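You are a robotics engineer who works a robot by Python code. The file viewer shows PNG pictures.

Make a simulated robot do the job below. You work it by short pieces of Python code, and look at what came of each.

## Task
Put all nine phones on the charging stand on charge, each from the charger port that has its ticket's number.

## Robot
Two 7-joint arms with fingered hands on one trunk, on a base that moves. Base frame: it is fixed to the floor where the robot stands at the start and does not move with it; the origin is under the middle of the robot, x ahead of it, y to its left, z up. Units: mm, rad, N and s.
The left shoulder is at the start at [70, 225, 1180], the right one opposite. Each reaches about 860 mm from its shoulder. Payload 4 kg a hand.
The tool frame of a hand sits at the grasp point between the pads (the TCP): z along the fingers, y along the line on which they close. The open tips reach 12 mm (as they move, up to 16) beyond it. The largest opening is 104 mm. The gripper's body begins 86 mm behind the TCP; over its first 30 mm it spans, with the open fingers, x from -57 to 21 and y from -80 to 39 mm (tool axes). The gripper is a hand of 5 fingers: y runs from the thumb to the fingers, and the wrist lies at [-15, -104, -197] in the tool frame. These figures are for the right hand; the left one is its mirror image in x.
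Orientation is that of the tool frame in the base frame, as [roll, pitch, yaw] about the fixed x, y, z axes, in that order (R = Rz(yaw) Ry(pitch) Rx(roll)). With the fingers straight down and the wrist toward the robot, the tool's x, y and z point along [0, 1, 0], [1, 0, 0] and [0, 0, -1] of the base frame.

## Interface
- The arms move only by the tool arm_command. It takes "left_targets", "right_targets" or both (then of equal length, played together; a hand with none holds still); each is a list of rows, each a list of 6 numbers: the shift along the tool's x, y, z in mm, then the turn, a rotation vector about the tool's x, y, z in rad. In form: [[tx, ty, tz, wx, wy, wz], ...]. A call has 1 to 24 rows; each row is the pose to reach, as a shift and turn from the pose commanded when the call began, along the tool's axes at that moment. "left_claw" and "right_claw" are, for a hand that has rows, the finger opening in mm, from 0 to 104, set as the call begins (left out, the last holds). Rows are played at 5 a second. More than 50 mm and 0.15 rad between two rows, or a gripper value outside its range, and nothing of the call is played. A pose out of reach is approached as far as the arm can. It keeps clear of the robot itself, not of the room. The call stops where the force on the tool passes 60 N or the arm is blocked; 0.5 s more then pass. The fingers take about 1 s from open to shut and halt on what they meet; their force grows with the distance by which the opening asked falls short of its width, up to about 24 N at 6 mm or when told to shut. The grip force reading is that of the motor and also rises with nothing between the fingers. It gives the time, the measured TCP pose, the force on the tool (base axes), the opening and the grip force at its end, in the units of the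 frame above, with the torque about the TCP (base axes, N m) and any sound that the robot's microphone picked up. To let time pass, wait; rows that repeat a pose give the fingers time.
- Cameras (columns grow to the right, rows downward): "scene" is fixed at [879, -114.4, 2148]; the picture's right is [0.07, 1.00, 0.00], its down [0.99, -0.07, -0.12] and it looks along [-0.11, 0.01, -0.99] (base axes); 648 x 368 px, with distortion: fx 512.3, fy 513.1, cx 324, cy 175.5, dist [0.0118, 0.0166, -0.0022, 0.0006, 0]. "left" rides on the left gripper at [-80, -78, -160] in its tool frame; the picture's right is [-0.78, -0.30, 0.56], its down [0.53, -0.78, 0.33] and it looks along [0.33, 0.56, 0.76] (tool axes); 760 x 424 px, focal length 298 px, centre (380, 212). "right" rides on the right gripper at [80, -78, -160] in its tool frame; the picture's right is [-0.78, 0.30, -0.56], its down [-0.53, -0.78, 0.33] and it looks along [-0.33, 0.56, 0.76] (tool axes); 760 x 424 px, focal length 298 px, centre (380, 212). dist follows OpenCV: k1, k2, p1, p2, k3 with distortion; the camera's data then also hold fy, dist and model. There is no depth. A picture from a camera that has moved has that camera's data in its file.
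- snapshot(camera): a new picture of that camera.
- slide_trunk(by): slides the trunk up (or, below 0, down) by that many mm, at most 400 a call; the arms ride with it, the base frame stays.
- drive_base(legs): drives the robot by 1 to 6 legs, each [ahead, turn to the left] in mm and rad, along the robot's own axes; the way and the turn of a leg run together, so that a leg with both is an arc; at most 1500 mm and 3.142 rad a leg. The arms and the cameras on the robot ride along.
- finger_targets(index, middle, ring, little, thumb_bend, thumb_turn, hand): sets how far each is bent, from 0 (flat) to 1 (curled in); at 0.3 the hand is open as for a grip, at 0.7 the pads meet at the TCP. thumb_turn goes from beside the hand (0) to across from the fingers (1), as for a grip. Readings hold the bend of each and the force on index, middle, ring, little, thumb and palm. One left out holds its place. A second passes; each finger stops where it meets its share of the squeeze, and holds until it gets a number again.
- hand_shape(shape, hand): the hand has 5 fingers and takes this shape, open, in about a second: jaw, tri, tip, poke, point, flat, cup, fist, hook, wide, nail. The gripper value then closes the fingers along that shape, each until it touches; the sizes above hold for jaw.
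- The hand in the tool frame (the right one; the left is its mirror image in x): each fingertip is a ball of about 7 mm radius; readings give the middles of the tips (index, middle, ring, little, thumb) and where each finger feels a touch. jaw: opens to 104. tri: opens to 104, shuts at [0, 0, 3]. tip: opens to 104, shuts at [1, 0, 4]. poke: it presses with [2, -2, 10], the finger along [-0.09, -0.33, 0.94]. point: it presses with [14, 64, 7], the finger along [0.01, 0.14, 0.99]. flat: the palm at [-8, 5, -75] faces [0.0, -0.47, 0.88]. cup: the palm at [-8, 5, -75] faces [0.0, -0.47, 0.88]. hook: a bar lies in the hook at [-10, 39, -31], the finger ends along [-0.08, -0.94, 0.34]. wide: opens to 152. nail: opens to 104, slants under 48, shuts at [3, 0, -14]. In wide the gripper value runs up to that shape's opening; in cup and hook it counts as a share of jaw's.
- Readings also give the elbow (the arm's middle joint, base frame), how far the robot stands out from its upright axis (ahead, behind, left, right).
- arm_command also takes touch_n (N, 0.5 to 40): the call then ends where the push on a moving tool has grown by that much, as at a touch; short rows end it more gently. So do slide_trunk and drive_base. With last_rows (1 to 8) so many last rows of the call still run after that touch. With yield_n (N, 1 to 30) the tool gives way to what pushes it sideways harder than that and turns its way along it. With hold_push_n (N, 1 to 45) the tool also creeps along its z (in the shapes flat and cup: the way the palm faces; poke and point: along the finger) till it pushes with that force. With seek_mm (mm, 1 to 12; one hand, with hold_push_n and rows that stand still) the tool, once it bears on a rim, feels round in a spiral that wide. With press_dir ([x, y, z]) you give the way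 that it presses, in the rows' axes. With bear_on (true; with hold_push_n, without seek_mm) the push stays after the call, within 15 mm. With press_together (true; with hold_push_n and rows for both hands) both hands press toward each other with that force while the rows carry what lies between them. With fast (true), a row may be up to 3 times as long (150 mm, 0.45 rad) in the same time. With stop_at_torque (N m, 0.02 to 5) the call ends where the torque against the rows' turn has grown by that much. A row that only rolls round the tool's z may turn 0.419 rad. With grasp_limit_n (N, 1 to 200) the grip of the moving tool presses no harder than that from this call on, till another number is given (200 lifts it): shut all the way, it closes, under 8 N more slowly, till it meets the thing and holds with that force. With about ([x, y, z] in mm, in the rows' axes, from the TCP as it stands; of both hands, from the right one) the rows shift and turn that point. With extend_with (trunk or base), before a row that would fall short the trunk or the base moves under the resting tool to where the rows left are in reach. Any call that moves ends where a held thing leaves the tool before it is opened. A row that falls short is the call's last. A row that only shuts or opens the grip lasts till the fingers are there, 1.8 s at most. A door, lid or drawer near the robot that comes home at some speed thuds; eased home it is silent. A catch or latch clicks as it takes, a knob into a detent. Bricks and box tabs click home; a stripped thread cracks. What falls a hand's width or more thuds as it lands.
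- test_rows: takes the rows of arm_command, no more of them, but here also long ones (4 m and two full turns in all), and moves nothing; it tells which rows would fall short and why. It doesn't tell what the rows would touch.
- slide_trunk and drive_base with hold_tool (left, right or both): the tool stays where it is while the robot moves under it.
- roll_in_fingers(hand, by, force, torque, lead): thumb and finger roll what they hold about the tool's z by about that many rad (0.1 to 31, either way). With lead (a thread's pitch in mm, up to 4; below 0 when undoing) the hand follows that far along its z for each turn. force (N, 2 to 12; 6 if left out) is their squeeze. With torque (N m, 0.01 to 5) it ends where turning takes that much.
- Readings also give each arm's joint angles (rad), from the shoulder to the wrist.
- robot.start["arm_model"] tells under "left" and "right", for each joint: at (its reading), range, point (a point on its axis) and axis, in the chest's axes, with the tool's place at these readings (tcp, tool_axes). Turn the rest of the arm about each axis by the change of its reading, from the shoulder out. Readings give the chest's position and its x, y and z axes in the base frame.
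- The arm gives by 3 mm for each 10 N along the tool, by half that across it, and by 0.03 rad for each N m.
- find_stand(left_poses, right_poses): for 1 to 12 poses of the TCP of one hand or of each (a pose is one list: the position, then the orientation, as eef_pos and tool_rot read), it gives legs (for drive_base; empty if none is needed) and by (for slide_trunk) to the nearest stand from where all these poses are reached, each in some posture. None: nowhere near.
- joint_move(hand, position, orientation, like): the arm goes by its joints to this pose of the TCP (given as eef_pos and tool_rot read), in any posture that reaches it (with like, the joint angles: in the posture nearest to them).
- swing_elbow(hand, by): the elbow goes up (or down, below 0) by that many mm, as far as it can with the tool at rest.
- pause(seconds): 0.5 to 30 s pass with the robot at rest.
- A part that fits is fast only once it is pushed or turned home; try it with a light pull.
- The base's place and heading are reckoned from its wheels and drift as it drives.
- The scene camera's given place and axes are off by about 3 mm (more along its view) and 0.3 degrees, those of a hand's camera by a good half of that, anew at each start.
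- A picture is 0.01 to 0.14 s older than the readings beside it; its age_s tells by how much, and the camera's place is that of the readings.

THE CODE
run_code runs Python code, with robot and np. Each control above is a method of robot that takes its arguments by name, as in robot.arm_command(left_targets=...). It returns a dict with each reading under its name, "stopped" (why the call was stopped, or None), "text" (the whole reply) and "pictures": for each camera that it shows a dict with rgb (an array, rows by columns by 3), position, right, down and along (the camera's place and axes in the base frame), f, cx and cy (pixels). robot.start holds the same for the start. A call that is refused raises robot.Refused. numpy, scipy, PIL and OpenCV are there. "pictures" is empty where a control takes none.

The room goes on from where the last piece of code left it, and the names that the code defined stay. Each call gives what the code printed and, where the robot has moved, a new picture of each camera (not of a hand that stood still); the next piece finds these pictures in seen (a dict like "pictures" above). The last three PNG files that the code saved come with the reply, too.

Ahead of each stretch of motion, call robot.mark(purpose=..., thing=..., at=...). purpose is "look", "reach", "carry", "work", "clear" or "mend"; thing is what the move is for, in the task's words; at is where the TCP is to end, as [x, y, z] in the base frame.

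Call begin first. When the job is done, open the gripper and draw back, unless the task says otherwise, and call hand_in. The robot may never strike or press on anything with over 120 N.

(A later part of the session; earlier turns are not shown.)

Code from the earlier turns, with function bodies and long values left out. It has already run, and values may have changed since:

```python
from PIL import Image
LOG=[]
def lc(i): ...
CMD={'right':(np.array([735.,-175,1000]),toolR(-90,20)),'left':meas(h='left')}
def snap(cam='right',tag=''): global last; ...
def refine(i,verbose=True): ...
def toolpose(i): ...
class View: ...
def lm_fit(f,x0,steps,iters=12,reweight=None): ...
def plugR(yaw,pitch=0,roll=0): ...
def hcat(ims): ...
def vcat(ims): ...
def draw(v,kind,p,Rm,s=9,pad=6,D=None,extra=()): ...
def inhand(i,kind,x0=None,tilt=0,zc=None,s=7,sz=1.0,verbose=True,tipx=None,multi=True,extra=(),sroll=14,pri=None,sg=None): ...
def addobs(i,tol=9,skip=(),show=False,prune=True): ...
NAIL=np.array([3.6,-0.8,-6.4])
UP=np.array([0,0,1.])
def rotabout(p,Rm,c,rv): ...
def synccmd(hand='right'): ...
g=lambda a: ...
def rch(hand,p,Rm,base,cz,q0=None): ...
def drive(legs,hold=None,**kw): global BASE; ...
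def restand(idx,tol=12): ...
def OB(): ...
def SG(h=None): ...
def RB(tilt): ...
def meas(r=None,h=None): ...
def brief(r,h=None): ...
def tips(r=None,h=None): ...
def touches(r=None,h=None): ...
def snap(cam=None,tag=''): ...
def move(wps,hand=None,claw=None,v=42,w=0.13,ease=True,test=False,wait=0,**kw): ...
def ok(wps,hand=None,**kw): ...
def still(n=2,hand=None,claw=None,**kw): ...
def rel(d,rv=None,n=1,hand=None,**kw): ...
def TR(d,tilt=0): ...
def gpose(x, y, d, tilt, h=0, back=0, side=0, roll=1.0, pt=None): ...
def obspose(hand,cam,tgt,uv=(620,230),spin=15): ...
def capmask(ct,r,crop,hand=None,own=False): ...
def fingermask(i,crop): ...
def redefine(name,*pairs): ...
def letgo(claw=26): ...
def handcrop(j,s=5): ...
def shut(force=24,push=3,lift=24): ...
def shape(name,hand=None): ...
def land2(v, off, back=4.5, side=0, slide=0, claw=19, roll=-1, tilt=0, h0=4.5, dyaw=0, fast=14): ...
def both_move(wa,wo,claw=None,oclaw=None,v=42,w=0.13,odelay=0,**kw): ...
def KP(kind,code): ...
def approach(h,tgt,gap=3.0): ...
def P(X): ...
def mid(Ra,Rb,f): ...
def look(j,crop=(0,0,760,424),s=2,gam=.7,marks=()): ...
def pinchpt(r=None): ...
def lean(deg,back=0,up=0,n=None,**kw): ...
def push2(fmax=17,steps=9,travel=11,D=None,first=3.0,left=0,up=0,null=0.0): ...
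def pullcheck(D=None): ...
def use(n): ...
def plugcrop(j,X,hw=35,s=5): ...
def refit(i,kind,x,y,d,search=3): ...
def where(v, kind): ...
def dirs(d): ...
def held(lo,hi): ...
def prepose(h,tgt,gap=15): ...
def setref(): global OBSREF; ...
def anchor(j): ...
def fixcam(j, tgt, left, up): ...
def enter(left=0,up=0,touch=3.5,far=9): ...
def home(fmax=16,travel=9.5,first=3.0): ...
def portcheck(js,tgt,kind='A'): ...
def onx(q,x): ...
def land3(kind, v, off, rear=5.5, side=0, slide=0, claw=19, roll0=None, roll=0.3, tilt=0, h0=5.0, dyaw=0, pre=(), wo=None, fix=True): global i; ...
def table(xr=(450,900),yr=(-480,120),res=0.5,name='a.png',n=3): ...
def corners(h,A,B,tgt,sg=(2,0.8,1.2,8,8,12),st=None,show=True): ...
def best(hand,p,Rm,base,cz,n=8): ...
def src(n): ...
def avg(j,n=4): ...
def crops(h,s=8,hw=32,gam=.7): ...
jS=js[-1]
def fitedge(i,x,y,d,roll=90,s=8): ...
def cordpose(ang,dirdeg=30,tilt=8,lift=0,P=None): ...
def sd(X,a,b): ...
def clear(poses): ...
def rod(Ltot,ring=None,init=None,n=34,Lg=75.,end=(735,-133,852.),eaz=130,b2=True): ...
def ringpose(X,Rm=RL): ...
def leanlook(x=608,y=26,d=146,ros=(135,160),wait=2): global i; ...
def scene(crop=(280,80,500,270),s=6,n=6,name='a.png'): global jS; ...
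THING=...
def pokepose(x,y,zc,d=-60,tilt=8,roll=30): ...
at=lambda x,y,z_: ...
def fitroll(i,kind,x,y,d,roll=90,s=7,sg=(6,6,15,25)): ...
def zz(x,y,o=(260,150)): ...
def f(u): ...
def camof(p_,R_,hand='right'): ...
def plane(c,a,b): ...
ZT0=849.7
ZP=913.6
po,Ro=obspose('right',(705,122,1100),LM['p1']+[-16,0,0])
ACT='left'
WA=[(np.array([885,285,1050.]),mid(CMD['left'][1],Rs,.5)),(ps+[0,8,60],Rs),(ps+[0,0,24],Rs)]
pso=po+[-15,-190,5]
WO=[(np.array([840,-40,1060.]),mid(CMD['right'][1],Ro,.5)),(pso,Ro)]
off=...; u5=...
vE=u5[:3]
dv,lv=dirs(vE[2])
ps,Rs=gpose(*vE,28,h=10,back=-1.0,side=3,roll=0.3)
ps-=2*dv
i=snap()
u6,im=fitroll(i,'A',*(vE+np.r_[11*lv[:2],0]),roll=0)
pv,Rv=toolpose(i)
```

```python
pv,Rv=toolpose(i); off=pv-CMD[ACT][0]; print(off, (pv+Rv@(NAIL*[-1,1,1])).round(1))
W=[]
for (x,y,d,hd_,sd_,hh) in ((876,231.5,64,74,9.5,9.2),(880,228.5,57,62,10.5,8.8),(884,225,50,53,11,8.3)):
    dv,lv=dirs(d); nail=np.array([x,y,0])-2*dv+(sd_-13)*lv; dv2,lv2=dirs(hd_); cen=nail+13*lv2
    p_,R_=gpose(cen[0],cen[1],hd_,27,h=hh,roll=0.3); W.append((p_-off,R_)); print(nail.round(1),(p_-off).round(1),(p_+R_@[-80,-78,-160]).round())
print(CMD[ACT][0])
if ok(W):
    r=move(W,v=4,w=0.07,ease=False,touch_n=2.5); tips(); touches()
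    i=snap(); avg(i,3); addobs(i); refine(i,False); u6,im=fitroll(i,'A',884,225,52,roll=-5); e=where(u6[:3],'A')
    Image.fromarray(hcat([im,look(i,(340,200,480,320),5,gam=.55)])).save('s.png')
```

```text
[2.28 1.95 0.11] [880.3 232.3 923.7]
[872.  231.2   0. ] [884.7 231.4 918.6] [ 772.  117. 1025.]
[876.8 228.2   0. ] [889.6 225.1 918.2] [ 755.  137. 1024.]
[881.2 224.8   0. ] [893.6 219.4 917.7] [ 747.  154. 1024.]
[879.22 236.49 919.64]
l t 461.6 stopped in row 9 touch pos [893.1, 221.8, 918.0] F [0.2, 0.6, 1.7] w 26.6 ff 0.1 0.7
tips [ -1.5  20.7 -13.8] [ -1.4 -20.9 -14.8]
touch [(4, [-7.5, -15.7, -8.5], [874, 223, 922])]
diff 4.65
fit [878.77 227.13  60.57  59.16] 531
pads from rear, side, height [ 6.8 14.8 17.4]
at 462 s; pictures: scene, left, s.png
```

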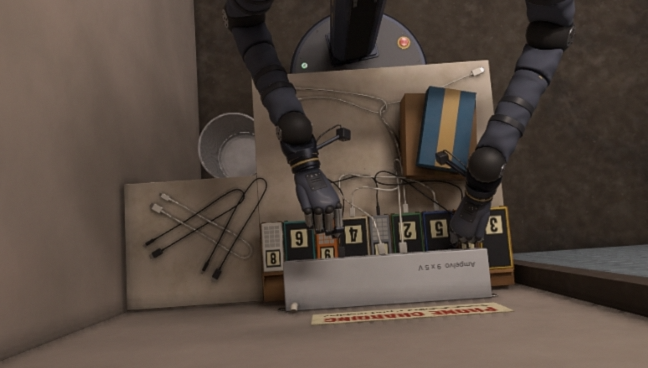

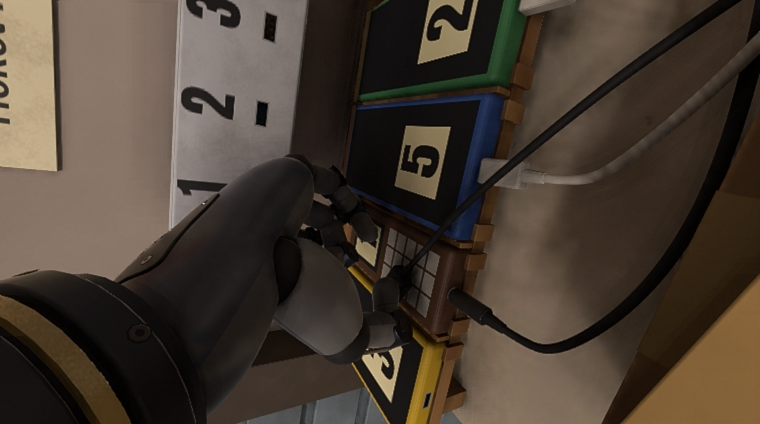

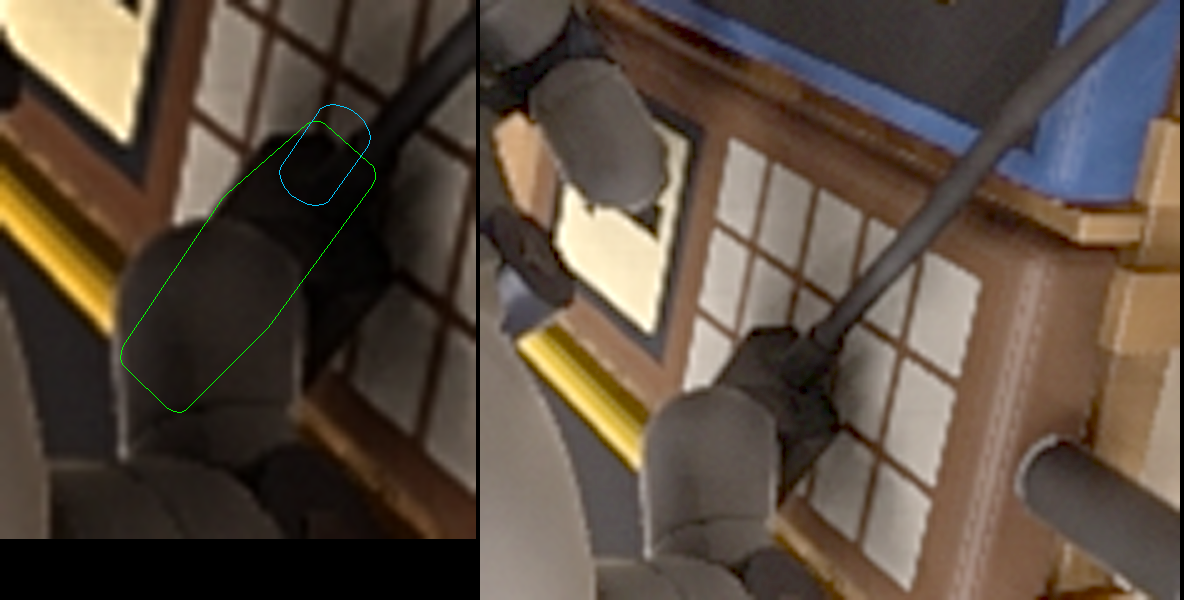

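```python
v,off,im=refit(i,'A',876,229,58,search=3); e=where(v,'A')
CMD[ACT]=(synccmd(ACT),meas(None,ACT)[1]); dv,lv=dirs(v[2]); p0,R0=CMD[ACT]
r=move([(p0+[0,0,3],R0),(p0+[0,0,4]-(e[1]-1)*lv+(6.5-e[0])*dv,R0)],v=4,ease=False,touch_n=2.5)
i=snap(); avg(i,3); addobs(i); refine(i,False); v,off,im2=refit(i,'A',*v,search=1.5); e=where(v,'A'); u6,im3=fitroll(i,'A',*v,roll=0)
Image.fromarray(vcat([hcat([im,im2,im3]),look(i,(340,200,480,320),5,gam=.55)])).save('s.png')
```

```text
plug [880.94 229.94  58.72] off [1.67 0.35 1.03]
pads from rear, side, height [ 3.8 14.5 17.4]
cmd-meas [ 0.7 -1.4 -0.6] my cmd-meas [-0.8 -0.5 -0.1]
l t 463.1  pos [884.6, 229.9, 920.9] F [-1.1, 0.6, -0.1] w 26.6 ff 0.0 0.0
diff 6.79
plug [884.96 234.    55.2 ] off [ 1.69  1.05 -0.59]
pads from rear, side, height [ 0.9  1.3 19.2]
fit [884.24 233.46  54.39  14.04] 1550
at 463 s; pictures: scene, left, s.png
```

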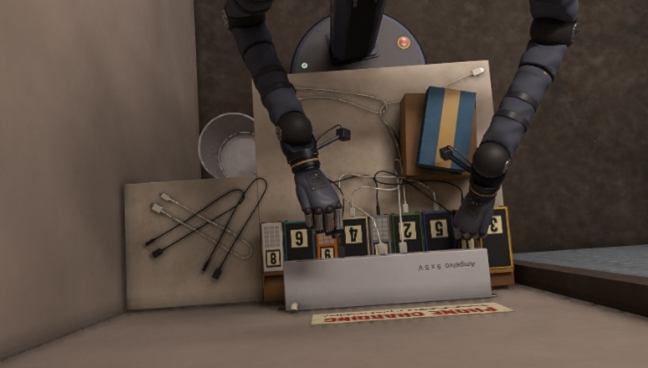

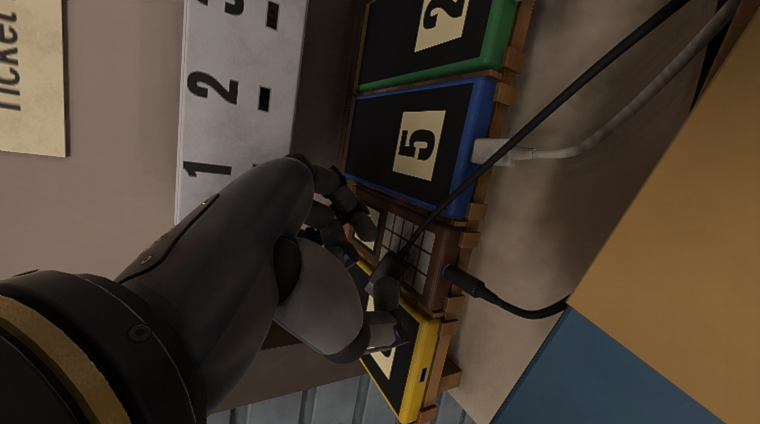

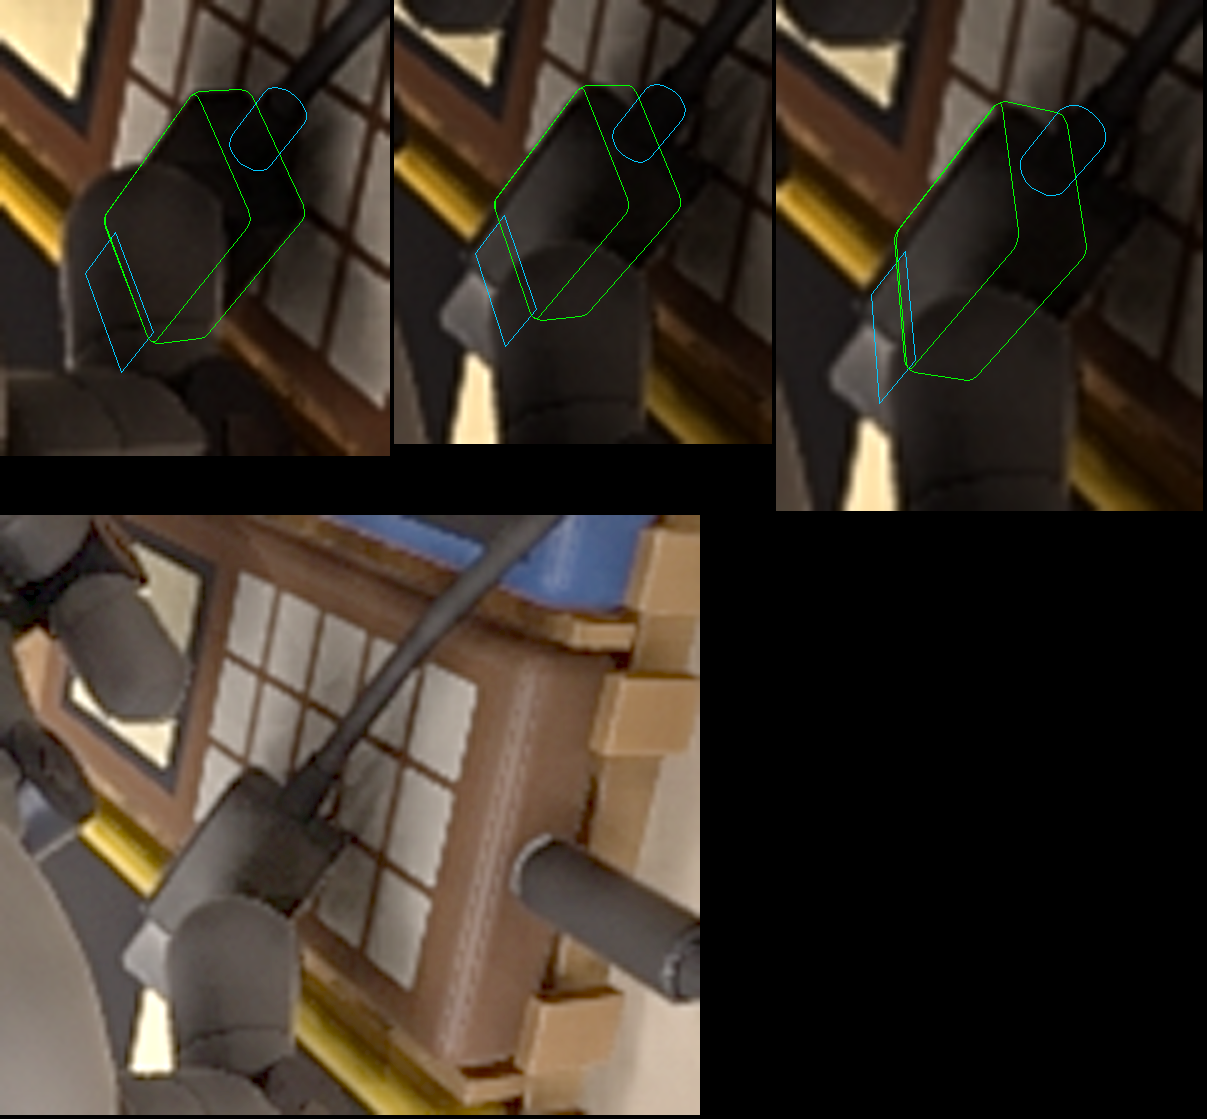

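```python
def fit6(i,kind,u0,s=8,sg=(6,6,2,15,6,30)):
    c=lc(i); pose=lambda u:(u[:3],plugR(*u[3:])); u=np.array(u0,float); u0=u.copy()
    for sig in (1.6,1.0):
        w_=View(i,c,kind,*pose(u),sig=sig); f=lambda u:np.r_[w_.res(kind,*pose(u)).ravel()/14,(u-u0)/sg]
        u,cost=lm_fit(f,u,[.3,.3,.3,1.5,1.5,2.5],iters=8)
    print('fit',u.round(1),round(cost)); return u,draw(w_,kind,*pose(u),s=s)
Image.fromarray(look(i,(355,235,425,305),14,gam=.5)).save('t.png')
ims=[]
for rl in (-20,-45):
    a=np.radians(rl); u7,im=fit6(i,'A',[881,231,ZP+7.85*abs(np.sin(a))+3.8*np.cos(a),58,0,rl]); ims.append(im)
Image.fromarray(hcat(ims)).save('s.png')
```

```text
fit [887.9 235.4 917.   72.3  12.7  18.3] 1864
fit [873.1 229.8 925.5  64.5   8.  -40.2] 1735
at 463 s; pictures: t.png, s.png
```

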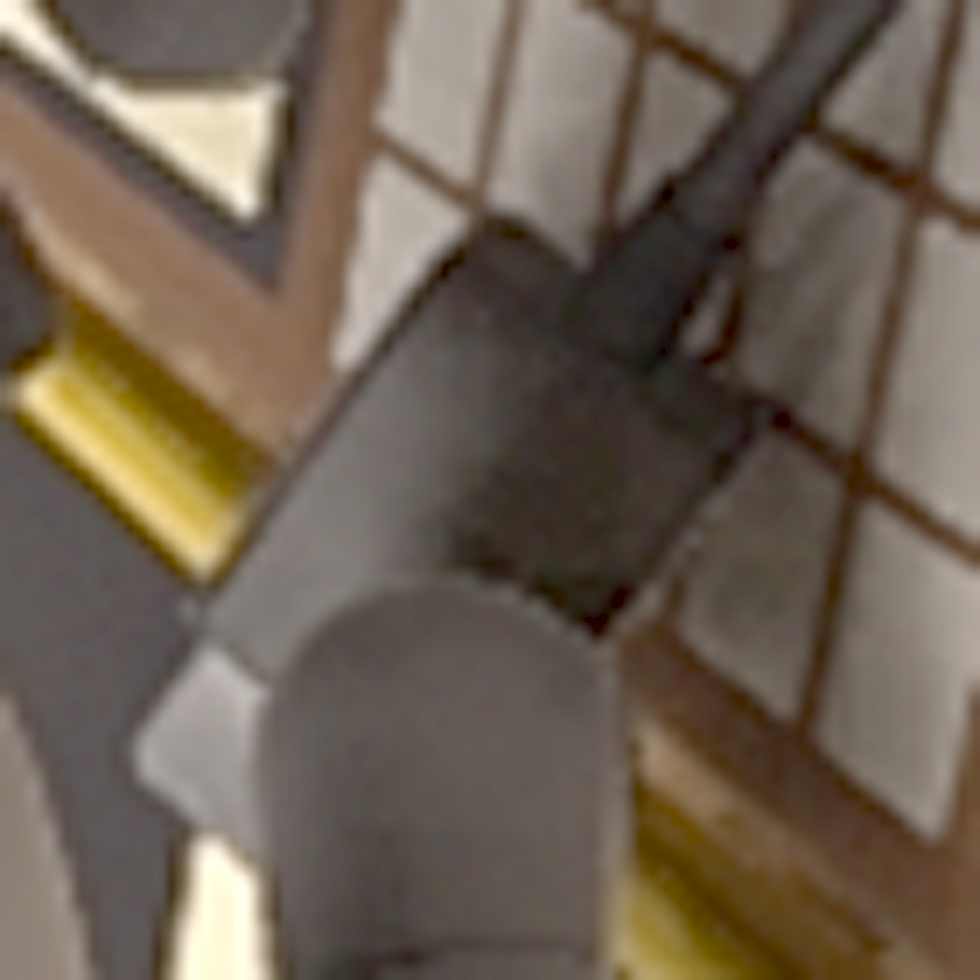

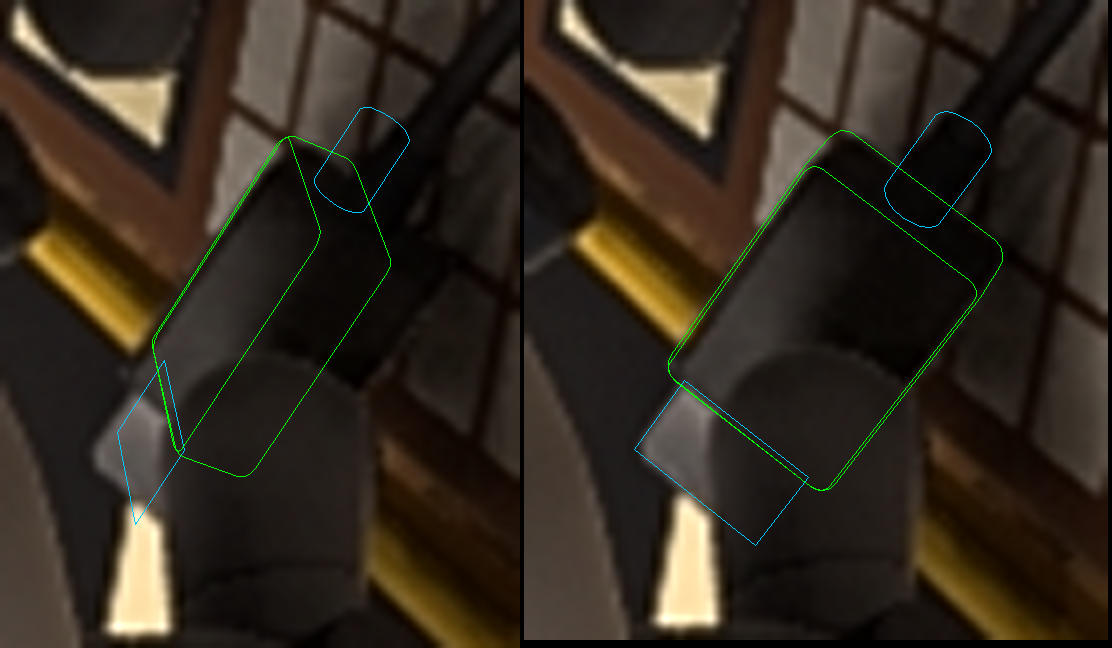

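```python
u8,im=fitroll(i,'A',877,231,62,roll=-40); e=where(u8[:3],'A'); pv,Rv=toolpose(i); off=pv-CMD[ACT][0]
dv,lv=dirs(u8[2]); p1,R1=gpose(*u8[:3],27,h=10,back=-1,side=0.5,roll=0.3); p1-=off; p2=p1+[0,0,-7.5]
print(p1-CMD[ACT][0],(p2+R1@[-80,-78,-160]).round())
r=move([(p1,R1),(p2,R1)],v=4,ease=False,touch_n=2.0); touches()
i=snap(); avg(i,3); addobs(i); refine(i,False); u9,im2=fitroll(i,'A',*u8); e=where(u9[:3],'A')
Image.fromarray(vcat([hcat([im,im2]),look(i,(340,200,480,320),5,gam=.55)])).save('s.png')
```

```text
fit [877.89 231.56  58.11 -39.68] 1545
pads from rear, side, height [ 6.6  5.5 19.2]
[-2.53  6.1  -1.23] [ 738.  155. 1018.]
l t 464.5  pos [882.3, 234.4, 912.5] F [0.2, 0.6, 0.8] w 26.6 ff 0.0 0.0
touch None
diff 0.81
fit [876.81 229.02  57.92 -39.21] 1342
pads from rear, side, height [12.7  0.5 11.3]
at 465 s; pictures: scene, left, s.png
```

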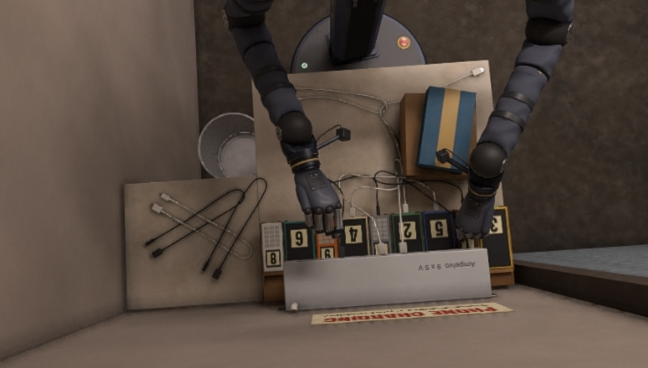

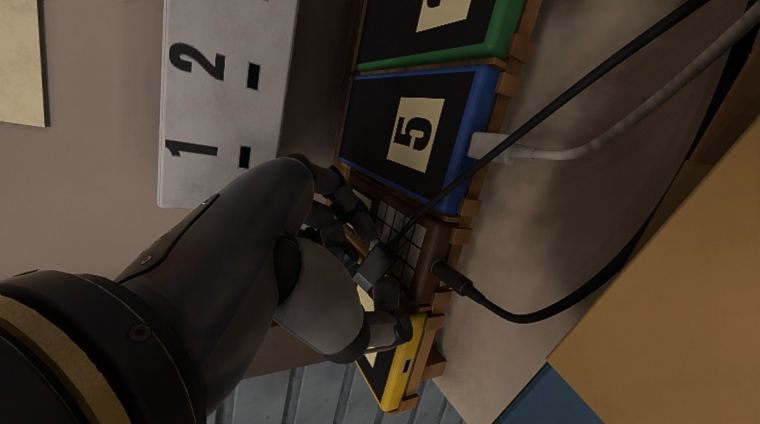

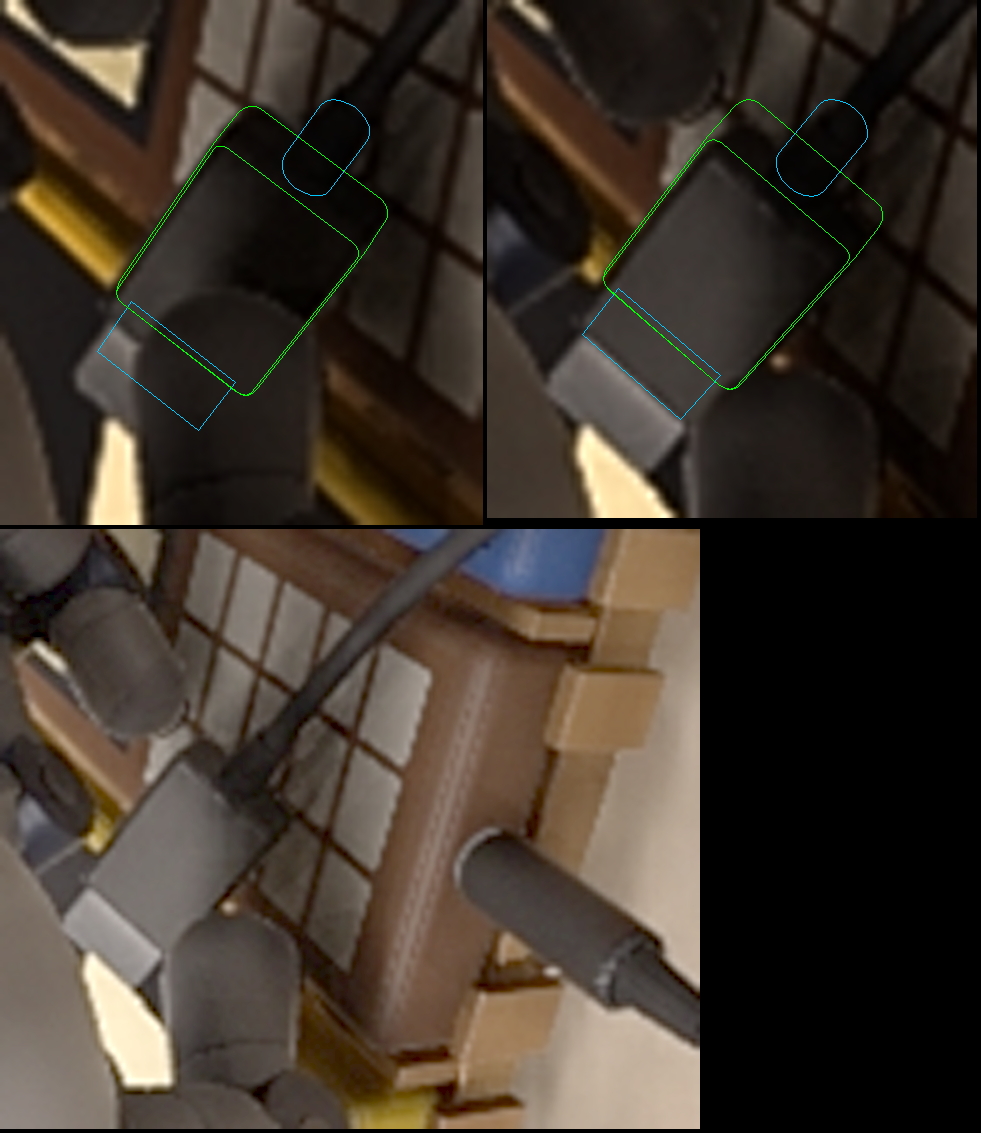

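```python
iprev=[k for k in range(len(LOG)) if LOG[k]['cam']=='left' and abs(LOG[k]['r']['time']-463.1)<.2][0]; print(iprev,i)
def fit6m(js,kind,u0,s=8,sg=(6,6,6,15,15,30)):
    pose=lambda u:(u[:3],plugR(*u[3:])); u=np.array(u0,float); u0=u.copy()
    for sig in (1.6,1.0,1.0):
        ws=[View(j_,lc(j_),kind,*pose(u),sig=sig) for j_ in js]; f=lambda u:np.r_[np.concatenate([w_.res(kind,*pose(u)).ravel()/14 for w_ in ws]),(u-u0)/sg]
        u,cost=lm_fit(f,u,[.3,.3,.3,1.5,1.5,2.5],iters=8)
    print('fit',u.round(1),round(cost)); return u,hcat([draw(w_,kind,*pose(u),s=s) for w_ in ws])
u10,im=fit6m([iprev,i],'A',[873,229.5,925.5,64,12,-40])
pv,Rv=toolpose(i); t=np.array(last['left_fingertips']); Rp=plugR(*u10[3:])
print('tips in plug frame',[(Rp.T@(pv+Rv@t[k]-u10[:3])).round(1) for k in (0,4)],[(pv+Rv@t[k]).round(1) for k in (0,4)])
print('lowest',min((u10[:3]+Rp@np.array([a*11.9,b*7.85,c_*3.8]))[2] for a in(-1,1) for b in(-1,1) for c_ in(-1,1)),'apex',u10[:3]+Rp@[-41,0,0])
Image.fromarray(im).save('s.png')
```

```text
623 626
fit [875.7 230.8 923.8  66.5  10.7 -40.2] 3686
tips in plug frame [array([ -2.6, -18.6, -14.2]), array([ 2.1, 13.4, 12.9])] [array([896.1, 219. , 924.5]), array([859.4, 239.9, 925.3])]
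lowest 913.743894530452 apex [859.61 193.9  916.16]
at 465 s; pictures: s.png
```

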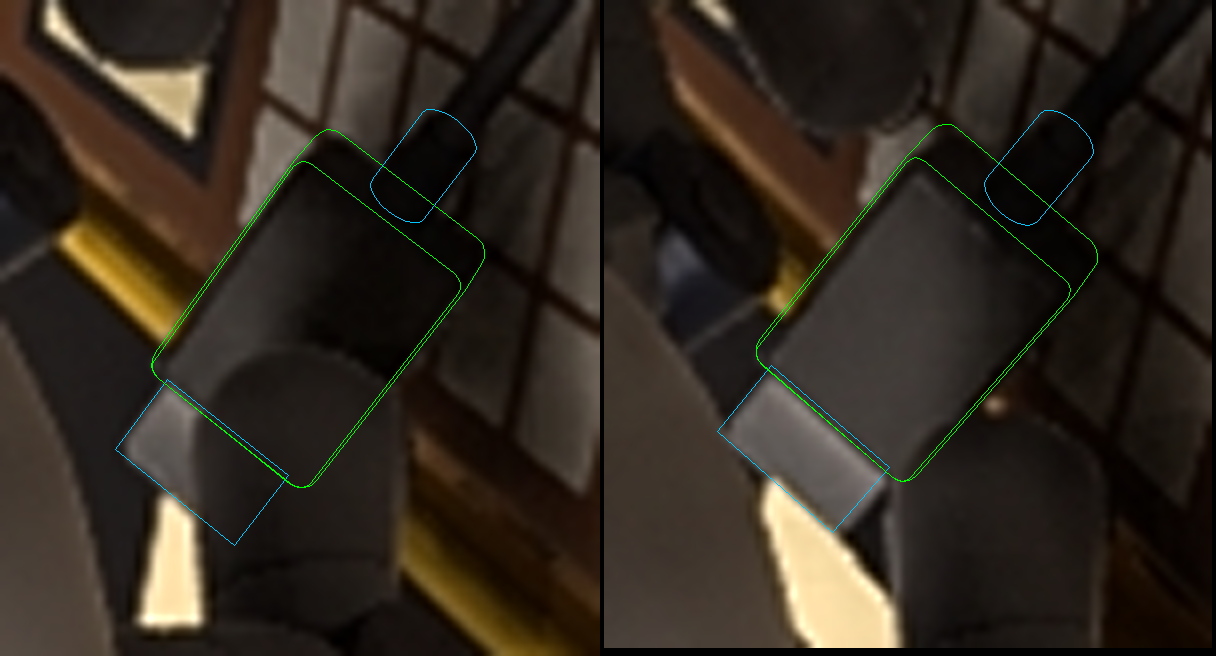

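```python
p0,R0=CMD[ACT]; dv,lv=dirs(60); cpt=p0+R0@pinchpt()
pa,Ra=rotabout(p0,R0,cpt,np.radians(-5)*UP); pa=pa+13*lv-3.0*dv
r=move([(pa,Ra)],v=4,ease=False,touch_n=2.0); touches()
i=snap(); avg(i,3); addobs(i); refine(i,False)
u11,im=fit6m([i],'A',[883,226.5,922.5,55,12,-15],sg=(6,6,2,15,10,30))
def tipsin(u):
    pv,Rv=toolpose(i); t=np.array(last[ACT+'_fingertips']); Rp=plugR(*u[3:])
    print('tips in plug frame',[(Rp.T@(pv+Rv@t[k]-u[:3])).round(1) for k in (0,4)],'lowest',round(min((u[:3]+Rp@np.array([a*11.9,b*7.85,c_*3.8]))[2] for a in(-1,1) for b in(-1,1) for c_ in(-1,1)),1))
tipsin(u11)
Image.fromarray(hcat([im,look(i,(340,200,480,320),5,gam=.55)])).save('s.png')
```

```text
l t 465.8  pos [892.0, 227.2, 912.1] F [-0.5, 0.4, 0.3] w 26.6 ff 0.1 0.0
touch None
diff 0.93
fit [883.2 225.7 919.1  52.6   2.2  -3.3] 1076
tips in plug frame [array([ -0.1, -26.4,   4.1]), array([-2.2, 15.7,  7.5])] lowest 914.4
at 466 s; pictures: scene, left, s.png
```

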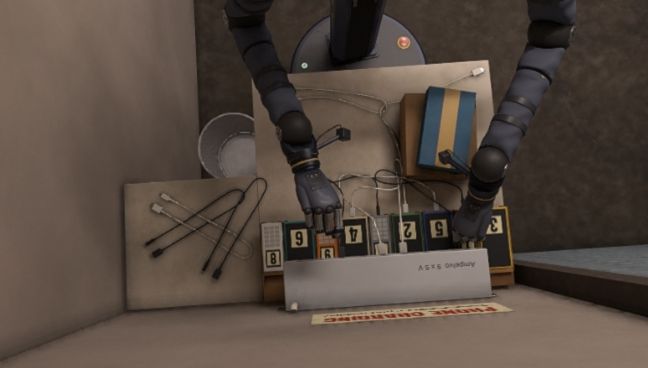

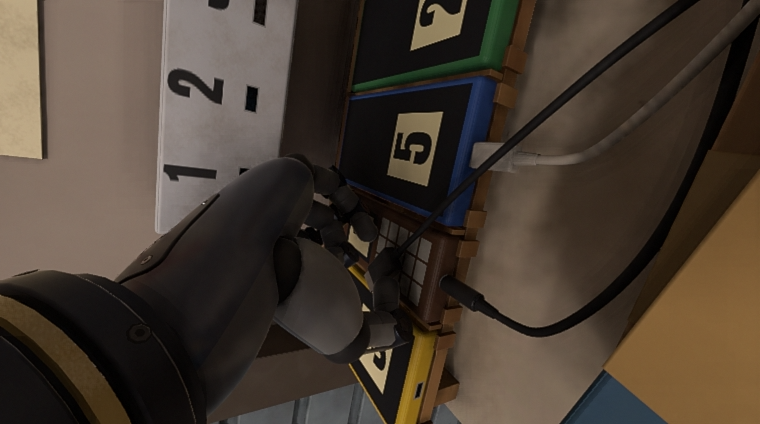

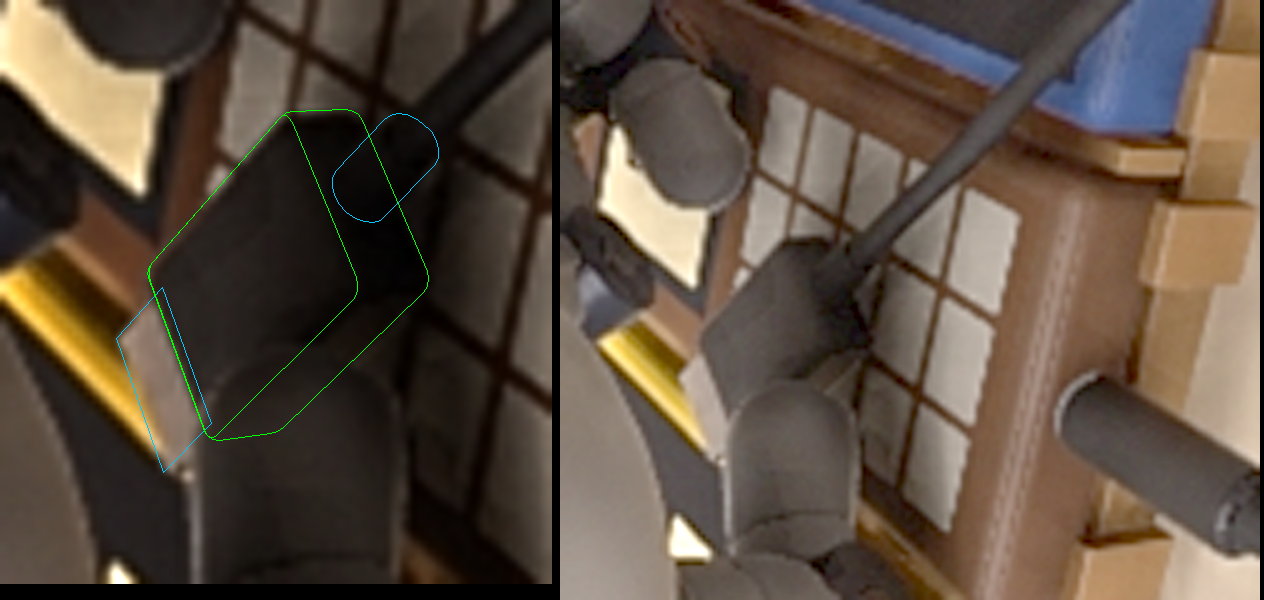

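```python
p0,R0=CMD[ACT]; dv,lv=dirs(u11[3]); hd=np.degrees(np.arctan2(*(-SG()*toolpose(i)[1][[1,0],0]))); print('hand dir',hd)
r=move([(p0-1.2*lv-1.5*dv,R0),(p0-1.5*lv-4.0*dv,R0)],v=3,ease=False)
r=move([(p0-4.8*lv-4.0*dv+[0,0,-1],R0),(p0-5*lv-4.0*dv+[0,0,-6],R0)],v=3.5,ease=False,claw=19.5,touch_n=2.0); tips(); touches()
i=snap(); avg(i,3); addobs(i); refine(i,False)
u12,im=fit6m([i],'A',u11,sg=(6,6,1.5,15,10,30)); tipsin(u12)
Image.fromarray(hcat([im,look(i,(340,200,480,320),5,gam=.55)])).save('s.png')
```

```text
hand dir 53.05789065195606
l t 466.8  pos [888.1, 224.2, 912.3] F [0.1, -1.3, -0.3] w 26.6 ff 0.0 0.1
l t 468.1 stopped in row 3 touch pos [886.1, 227.9, 911.9] F [-0.9, 0.2, 3.0] w 19.8 ff 2.3 0.5
tips [ -3.1  16.9 -13.1] [ -1.6 -18.  -14.6]
touch [(0, [-6.0, 11.7, -6.8], [890, 214, 915]), (4, [-7.8, -12.8, -7.7], [870, 227, 915])]
diff 2.11
fit [886.  227.6 918.9  59.4  10.5 -20.2] 874
tips in plug frame [array([ -9.5, -16.4,  -1.3]), array([-4.7, 15.7, 11.6])] lowest 910.6
at 468 s; pictures: scene, left, s.png
```

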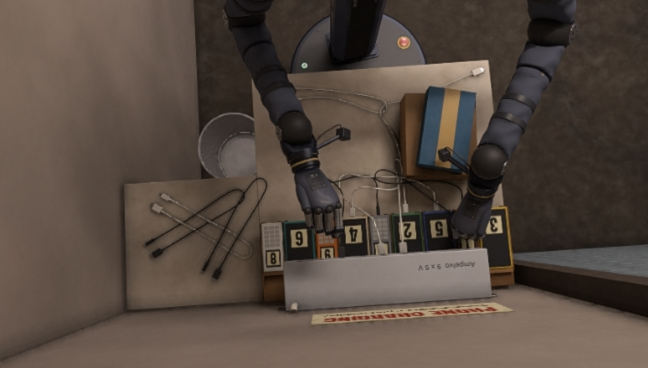

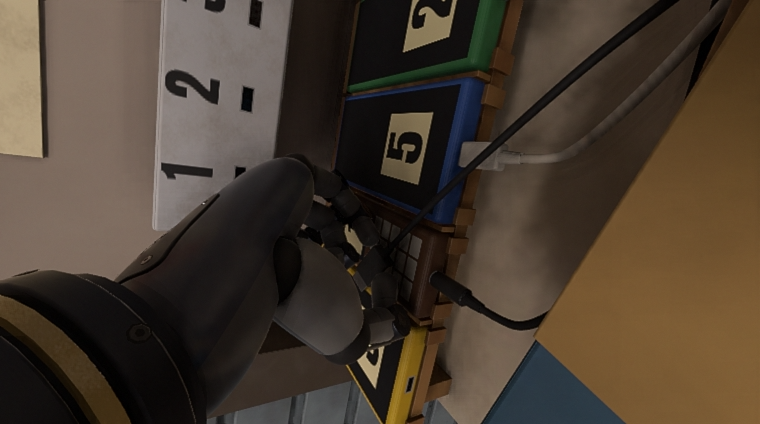

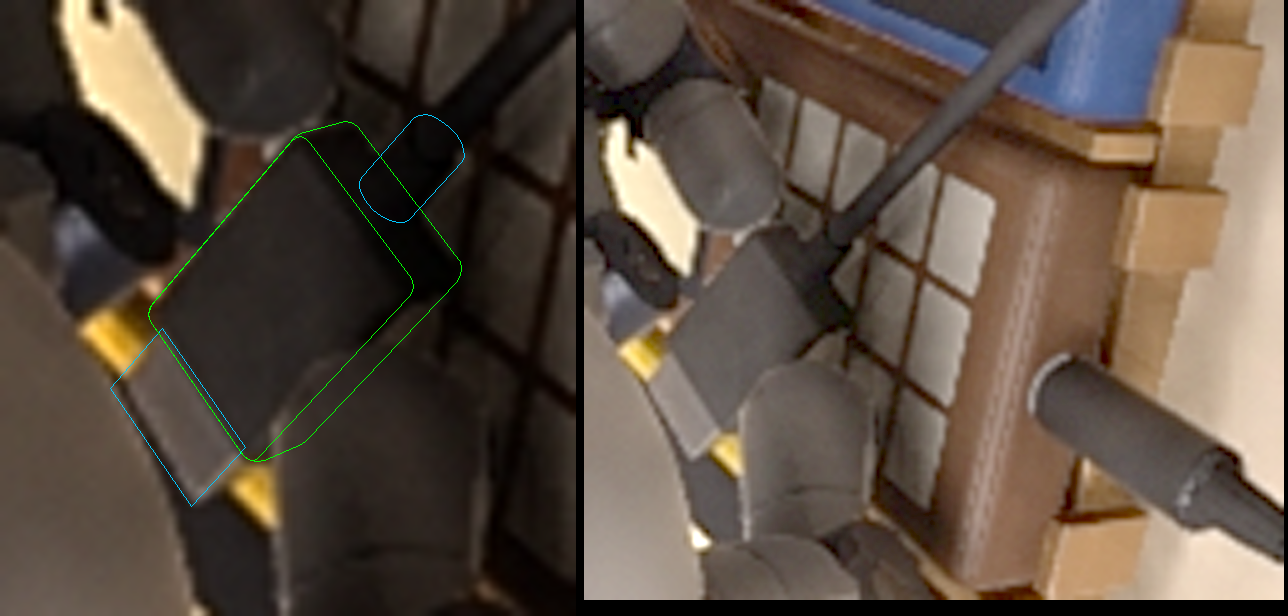

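```python
o=lc(i)['position']; d=u12[:3]-o; u13=u12.copy(); u13[:3]=o+d*(u12[2]+3.4-o[2])/d[2]
u13,im=fit6m([i],'A',u13,sg=(6,6,.05,15,10,30)); tipsin(u13); Image.fromarray(im).save('s.png')
```

```text
fit [880.6 225.3 922.3  57.4   7.9 -19.4] 915
tips in plug frame [array([ -4.8, -18.3,  -6.6]), array([-1.3, 14. ,  6.3])] lowest 914.5
at 468 s; pictures: s.png
```

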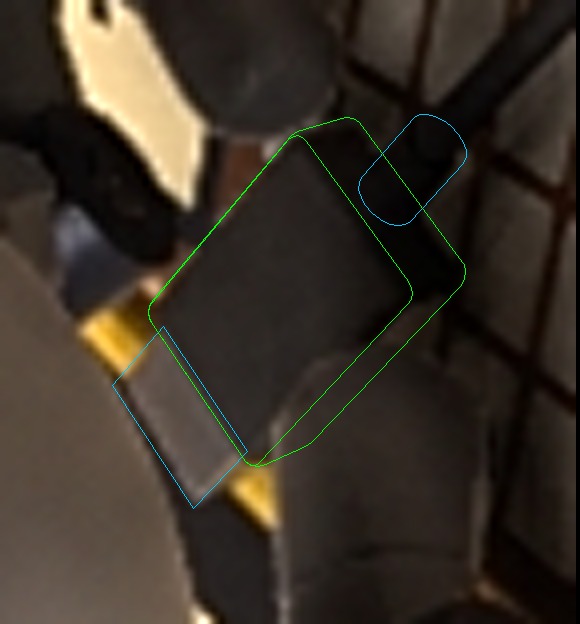

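```python
CMD[ACT]=(synccmd(ACT),meas(None,ACT)[1]); p0,R0=CMD[ACT]; dv,lv=dirs(53)
r=move([(p0+[0,0,1.3]+0.8*lv-0.8*dv,R0),(p0+[0,0,1.3]+2.8*lv-1.5*dv,R0)],v=2,ease=False); tips(); touches()
i=snap(); avg(i,3); addobs(i); refine(i,False)
u14,im=fit6m([i],'A',[883.2,225.7,919.1,53,3,-5],sg=(6,6,.5,15,10,30)); tipsin(u14); Image.fromarray(im).save('s.png')
```

```text
cmd-meas [-0.9 -1.6 -2. ] my cmd-meas [-1.  -1.8 -0. ]
l t 469.0  pos [886.1, 223.9, 910.7] F [-0.7, 1.2, 1.4] w 20.3 ff 1.3 0.0
tips [ -2.3  17.9 -11.9] [ -1.6 -18.  -14.6]
touch [(0, [-6.5, 14.4, -6.3], [892, 208, 913])]
diff 6.49
fit [882.2 223.5 920.5  52.5   2.   -7.6] 1167
tips in plug frame [array([ -4. , -21.1,  -1.8]), array([-4.8, 14.2,  5.7])] lowest 915.2
at 469 s; pictures: scene, left, s.png
```

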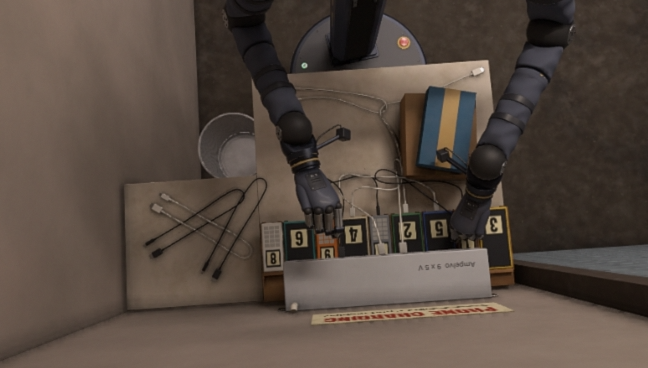

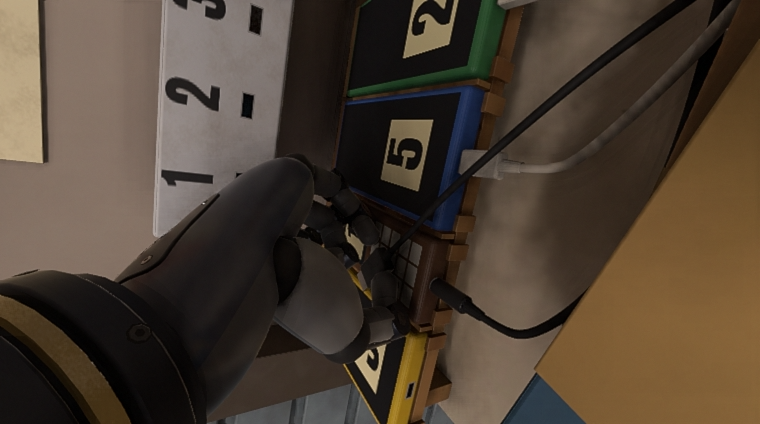

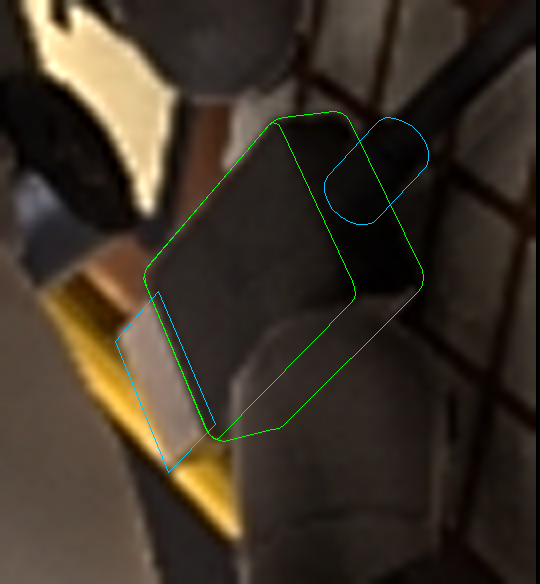

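```python
p0,R0=CMD[ACT]
r=rel(np.array([0,0,1.6])+0.3*lv)
r=still(2,claw=0,grasp_limit_n=5); tips(); touches()
i=snap(); avg(i,3); addobs(i); refine(i,False)
u15,im=fit6m([i],'A',u14+[1,-1,-1,-2,0,6],sg=(6,6,.7,15,10,30)); tipsin(u15); Image.fromarray(hcat([im,handcrop(i,7)])).save('s.png')
```

```text
l t 469.8  pos [885.3, 222.3, 912.2] F [0.6, 0.4, -0.5] w 19.6 ff 0.0 0.0
l t 471.1  pos [885.4, 222.5, 912.6] F [0.2, 0.2, 0.9] w 11.4 ff 4.4 4.3
tips [ -4.2  12.3 -12.8] [ -3.2 -14.8 -15.8]
touch [(0, [-2.0, 7.1, -11.2], [887, 213, 922]), (4, [-3.4, -8.7, -11.8], [873, 221, 922])]
diff 0.88
fit [882.5 222.4 920.1  49.8   0.8  -4.4] 1534
tips in plug frame [array([ -4.5, -15.1,   1.3]), array([-6.5, 11.6,  6.4])] lowest 915.5
at 471 s; pictures: scene, left, s.png
```

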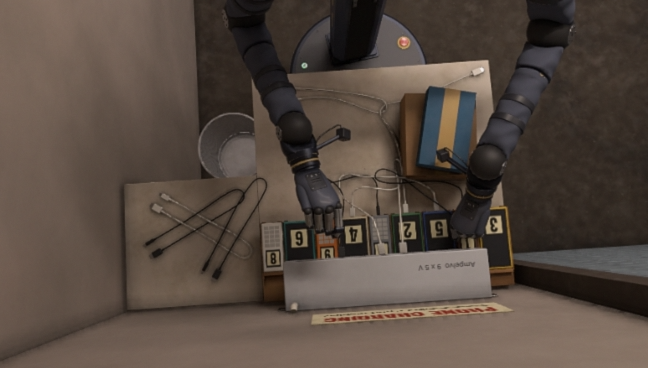

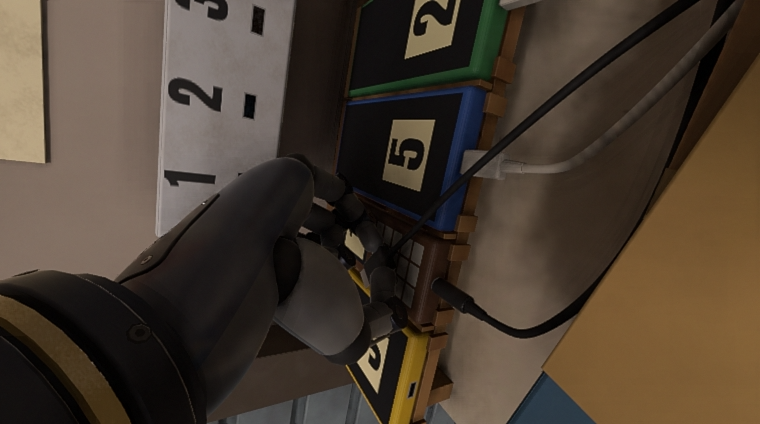

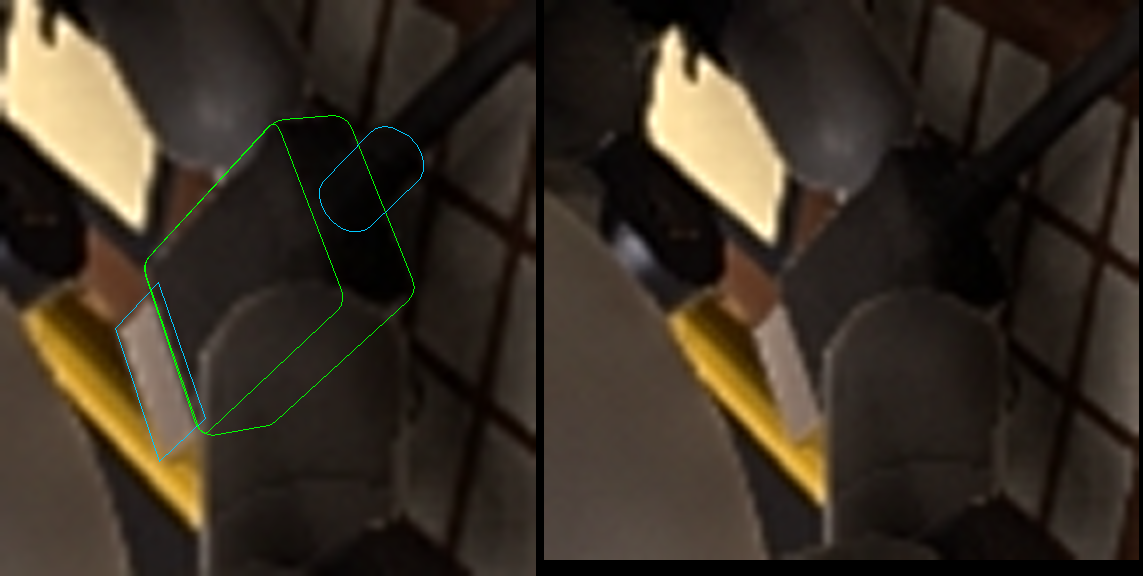

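```python
ZT=ZT0
r=still(2,claw=0,grasp_limit_n=22); tips(); ib=snap()
robot.mark(purpose='carry',thing=THING,at=[901,188,988])
p0,R0=CMD[ACT]; r=move([(p0+[-6,-3,24],R0)],v=8,ease=False); tips(); touches(); ic=snap(); avg(ic,3)
h=inhand(ic,'A',tilt=27,x0=[0.5,-.5,-7.5,0,0,0],pri=np.array([0.5,-.5,-7.5,0,0,0.]),sg=[3,.8,1.5,6,6,8]); Image.fromarray(hcat([h['im'],handcrop(ib,6),handcrop(ic,6)])).save('t.png')
```

```text
l t 471.7  pos [885.4, 222.5, 912.7] F [0.5, 0.9, 1.8] w 10.0 ff 18.2 18.9
tips [ -3.3  12.  -12.7] [ -3.1 -13.8 -15.3]
l t 472.8  pos [880.8, 220.7, 935.7] F [-0.6, 0.1, 0.6] w 8.6 ff 18.3 18.2
tips [ -2.7  11.  -13.8] [ -3.  -15.7 -14. ]
touch [(0, [-0.1, 6.5, -8.0], [884, 214, 943]), (4, [-0.8, -10.7, -7.8], [870, 224, 942])]
diff 1.1
inhand 642 [ 1.08 -1.46 -5.38  5.99  1.76 -4.6 ] prior [ 0.5 -0.5 -7.5] tip [19.25 -3.57  3.18] cost 432
at 473 s; pictures: scene, left, t.png
```

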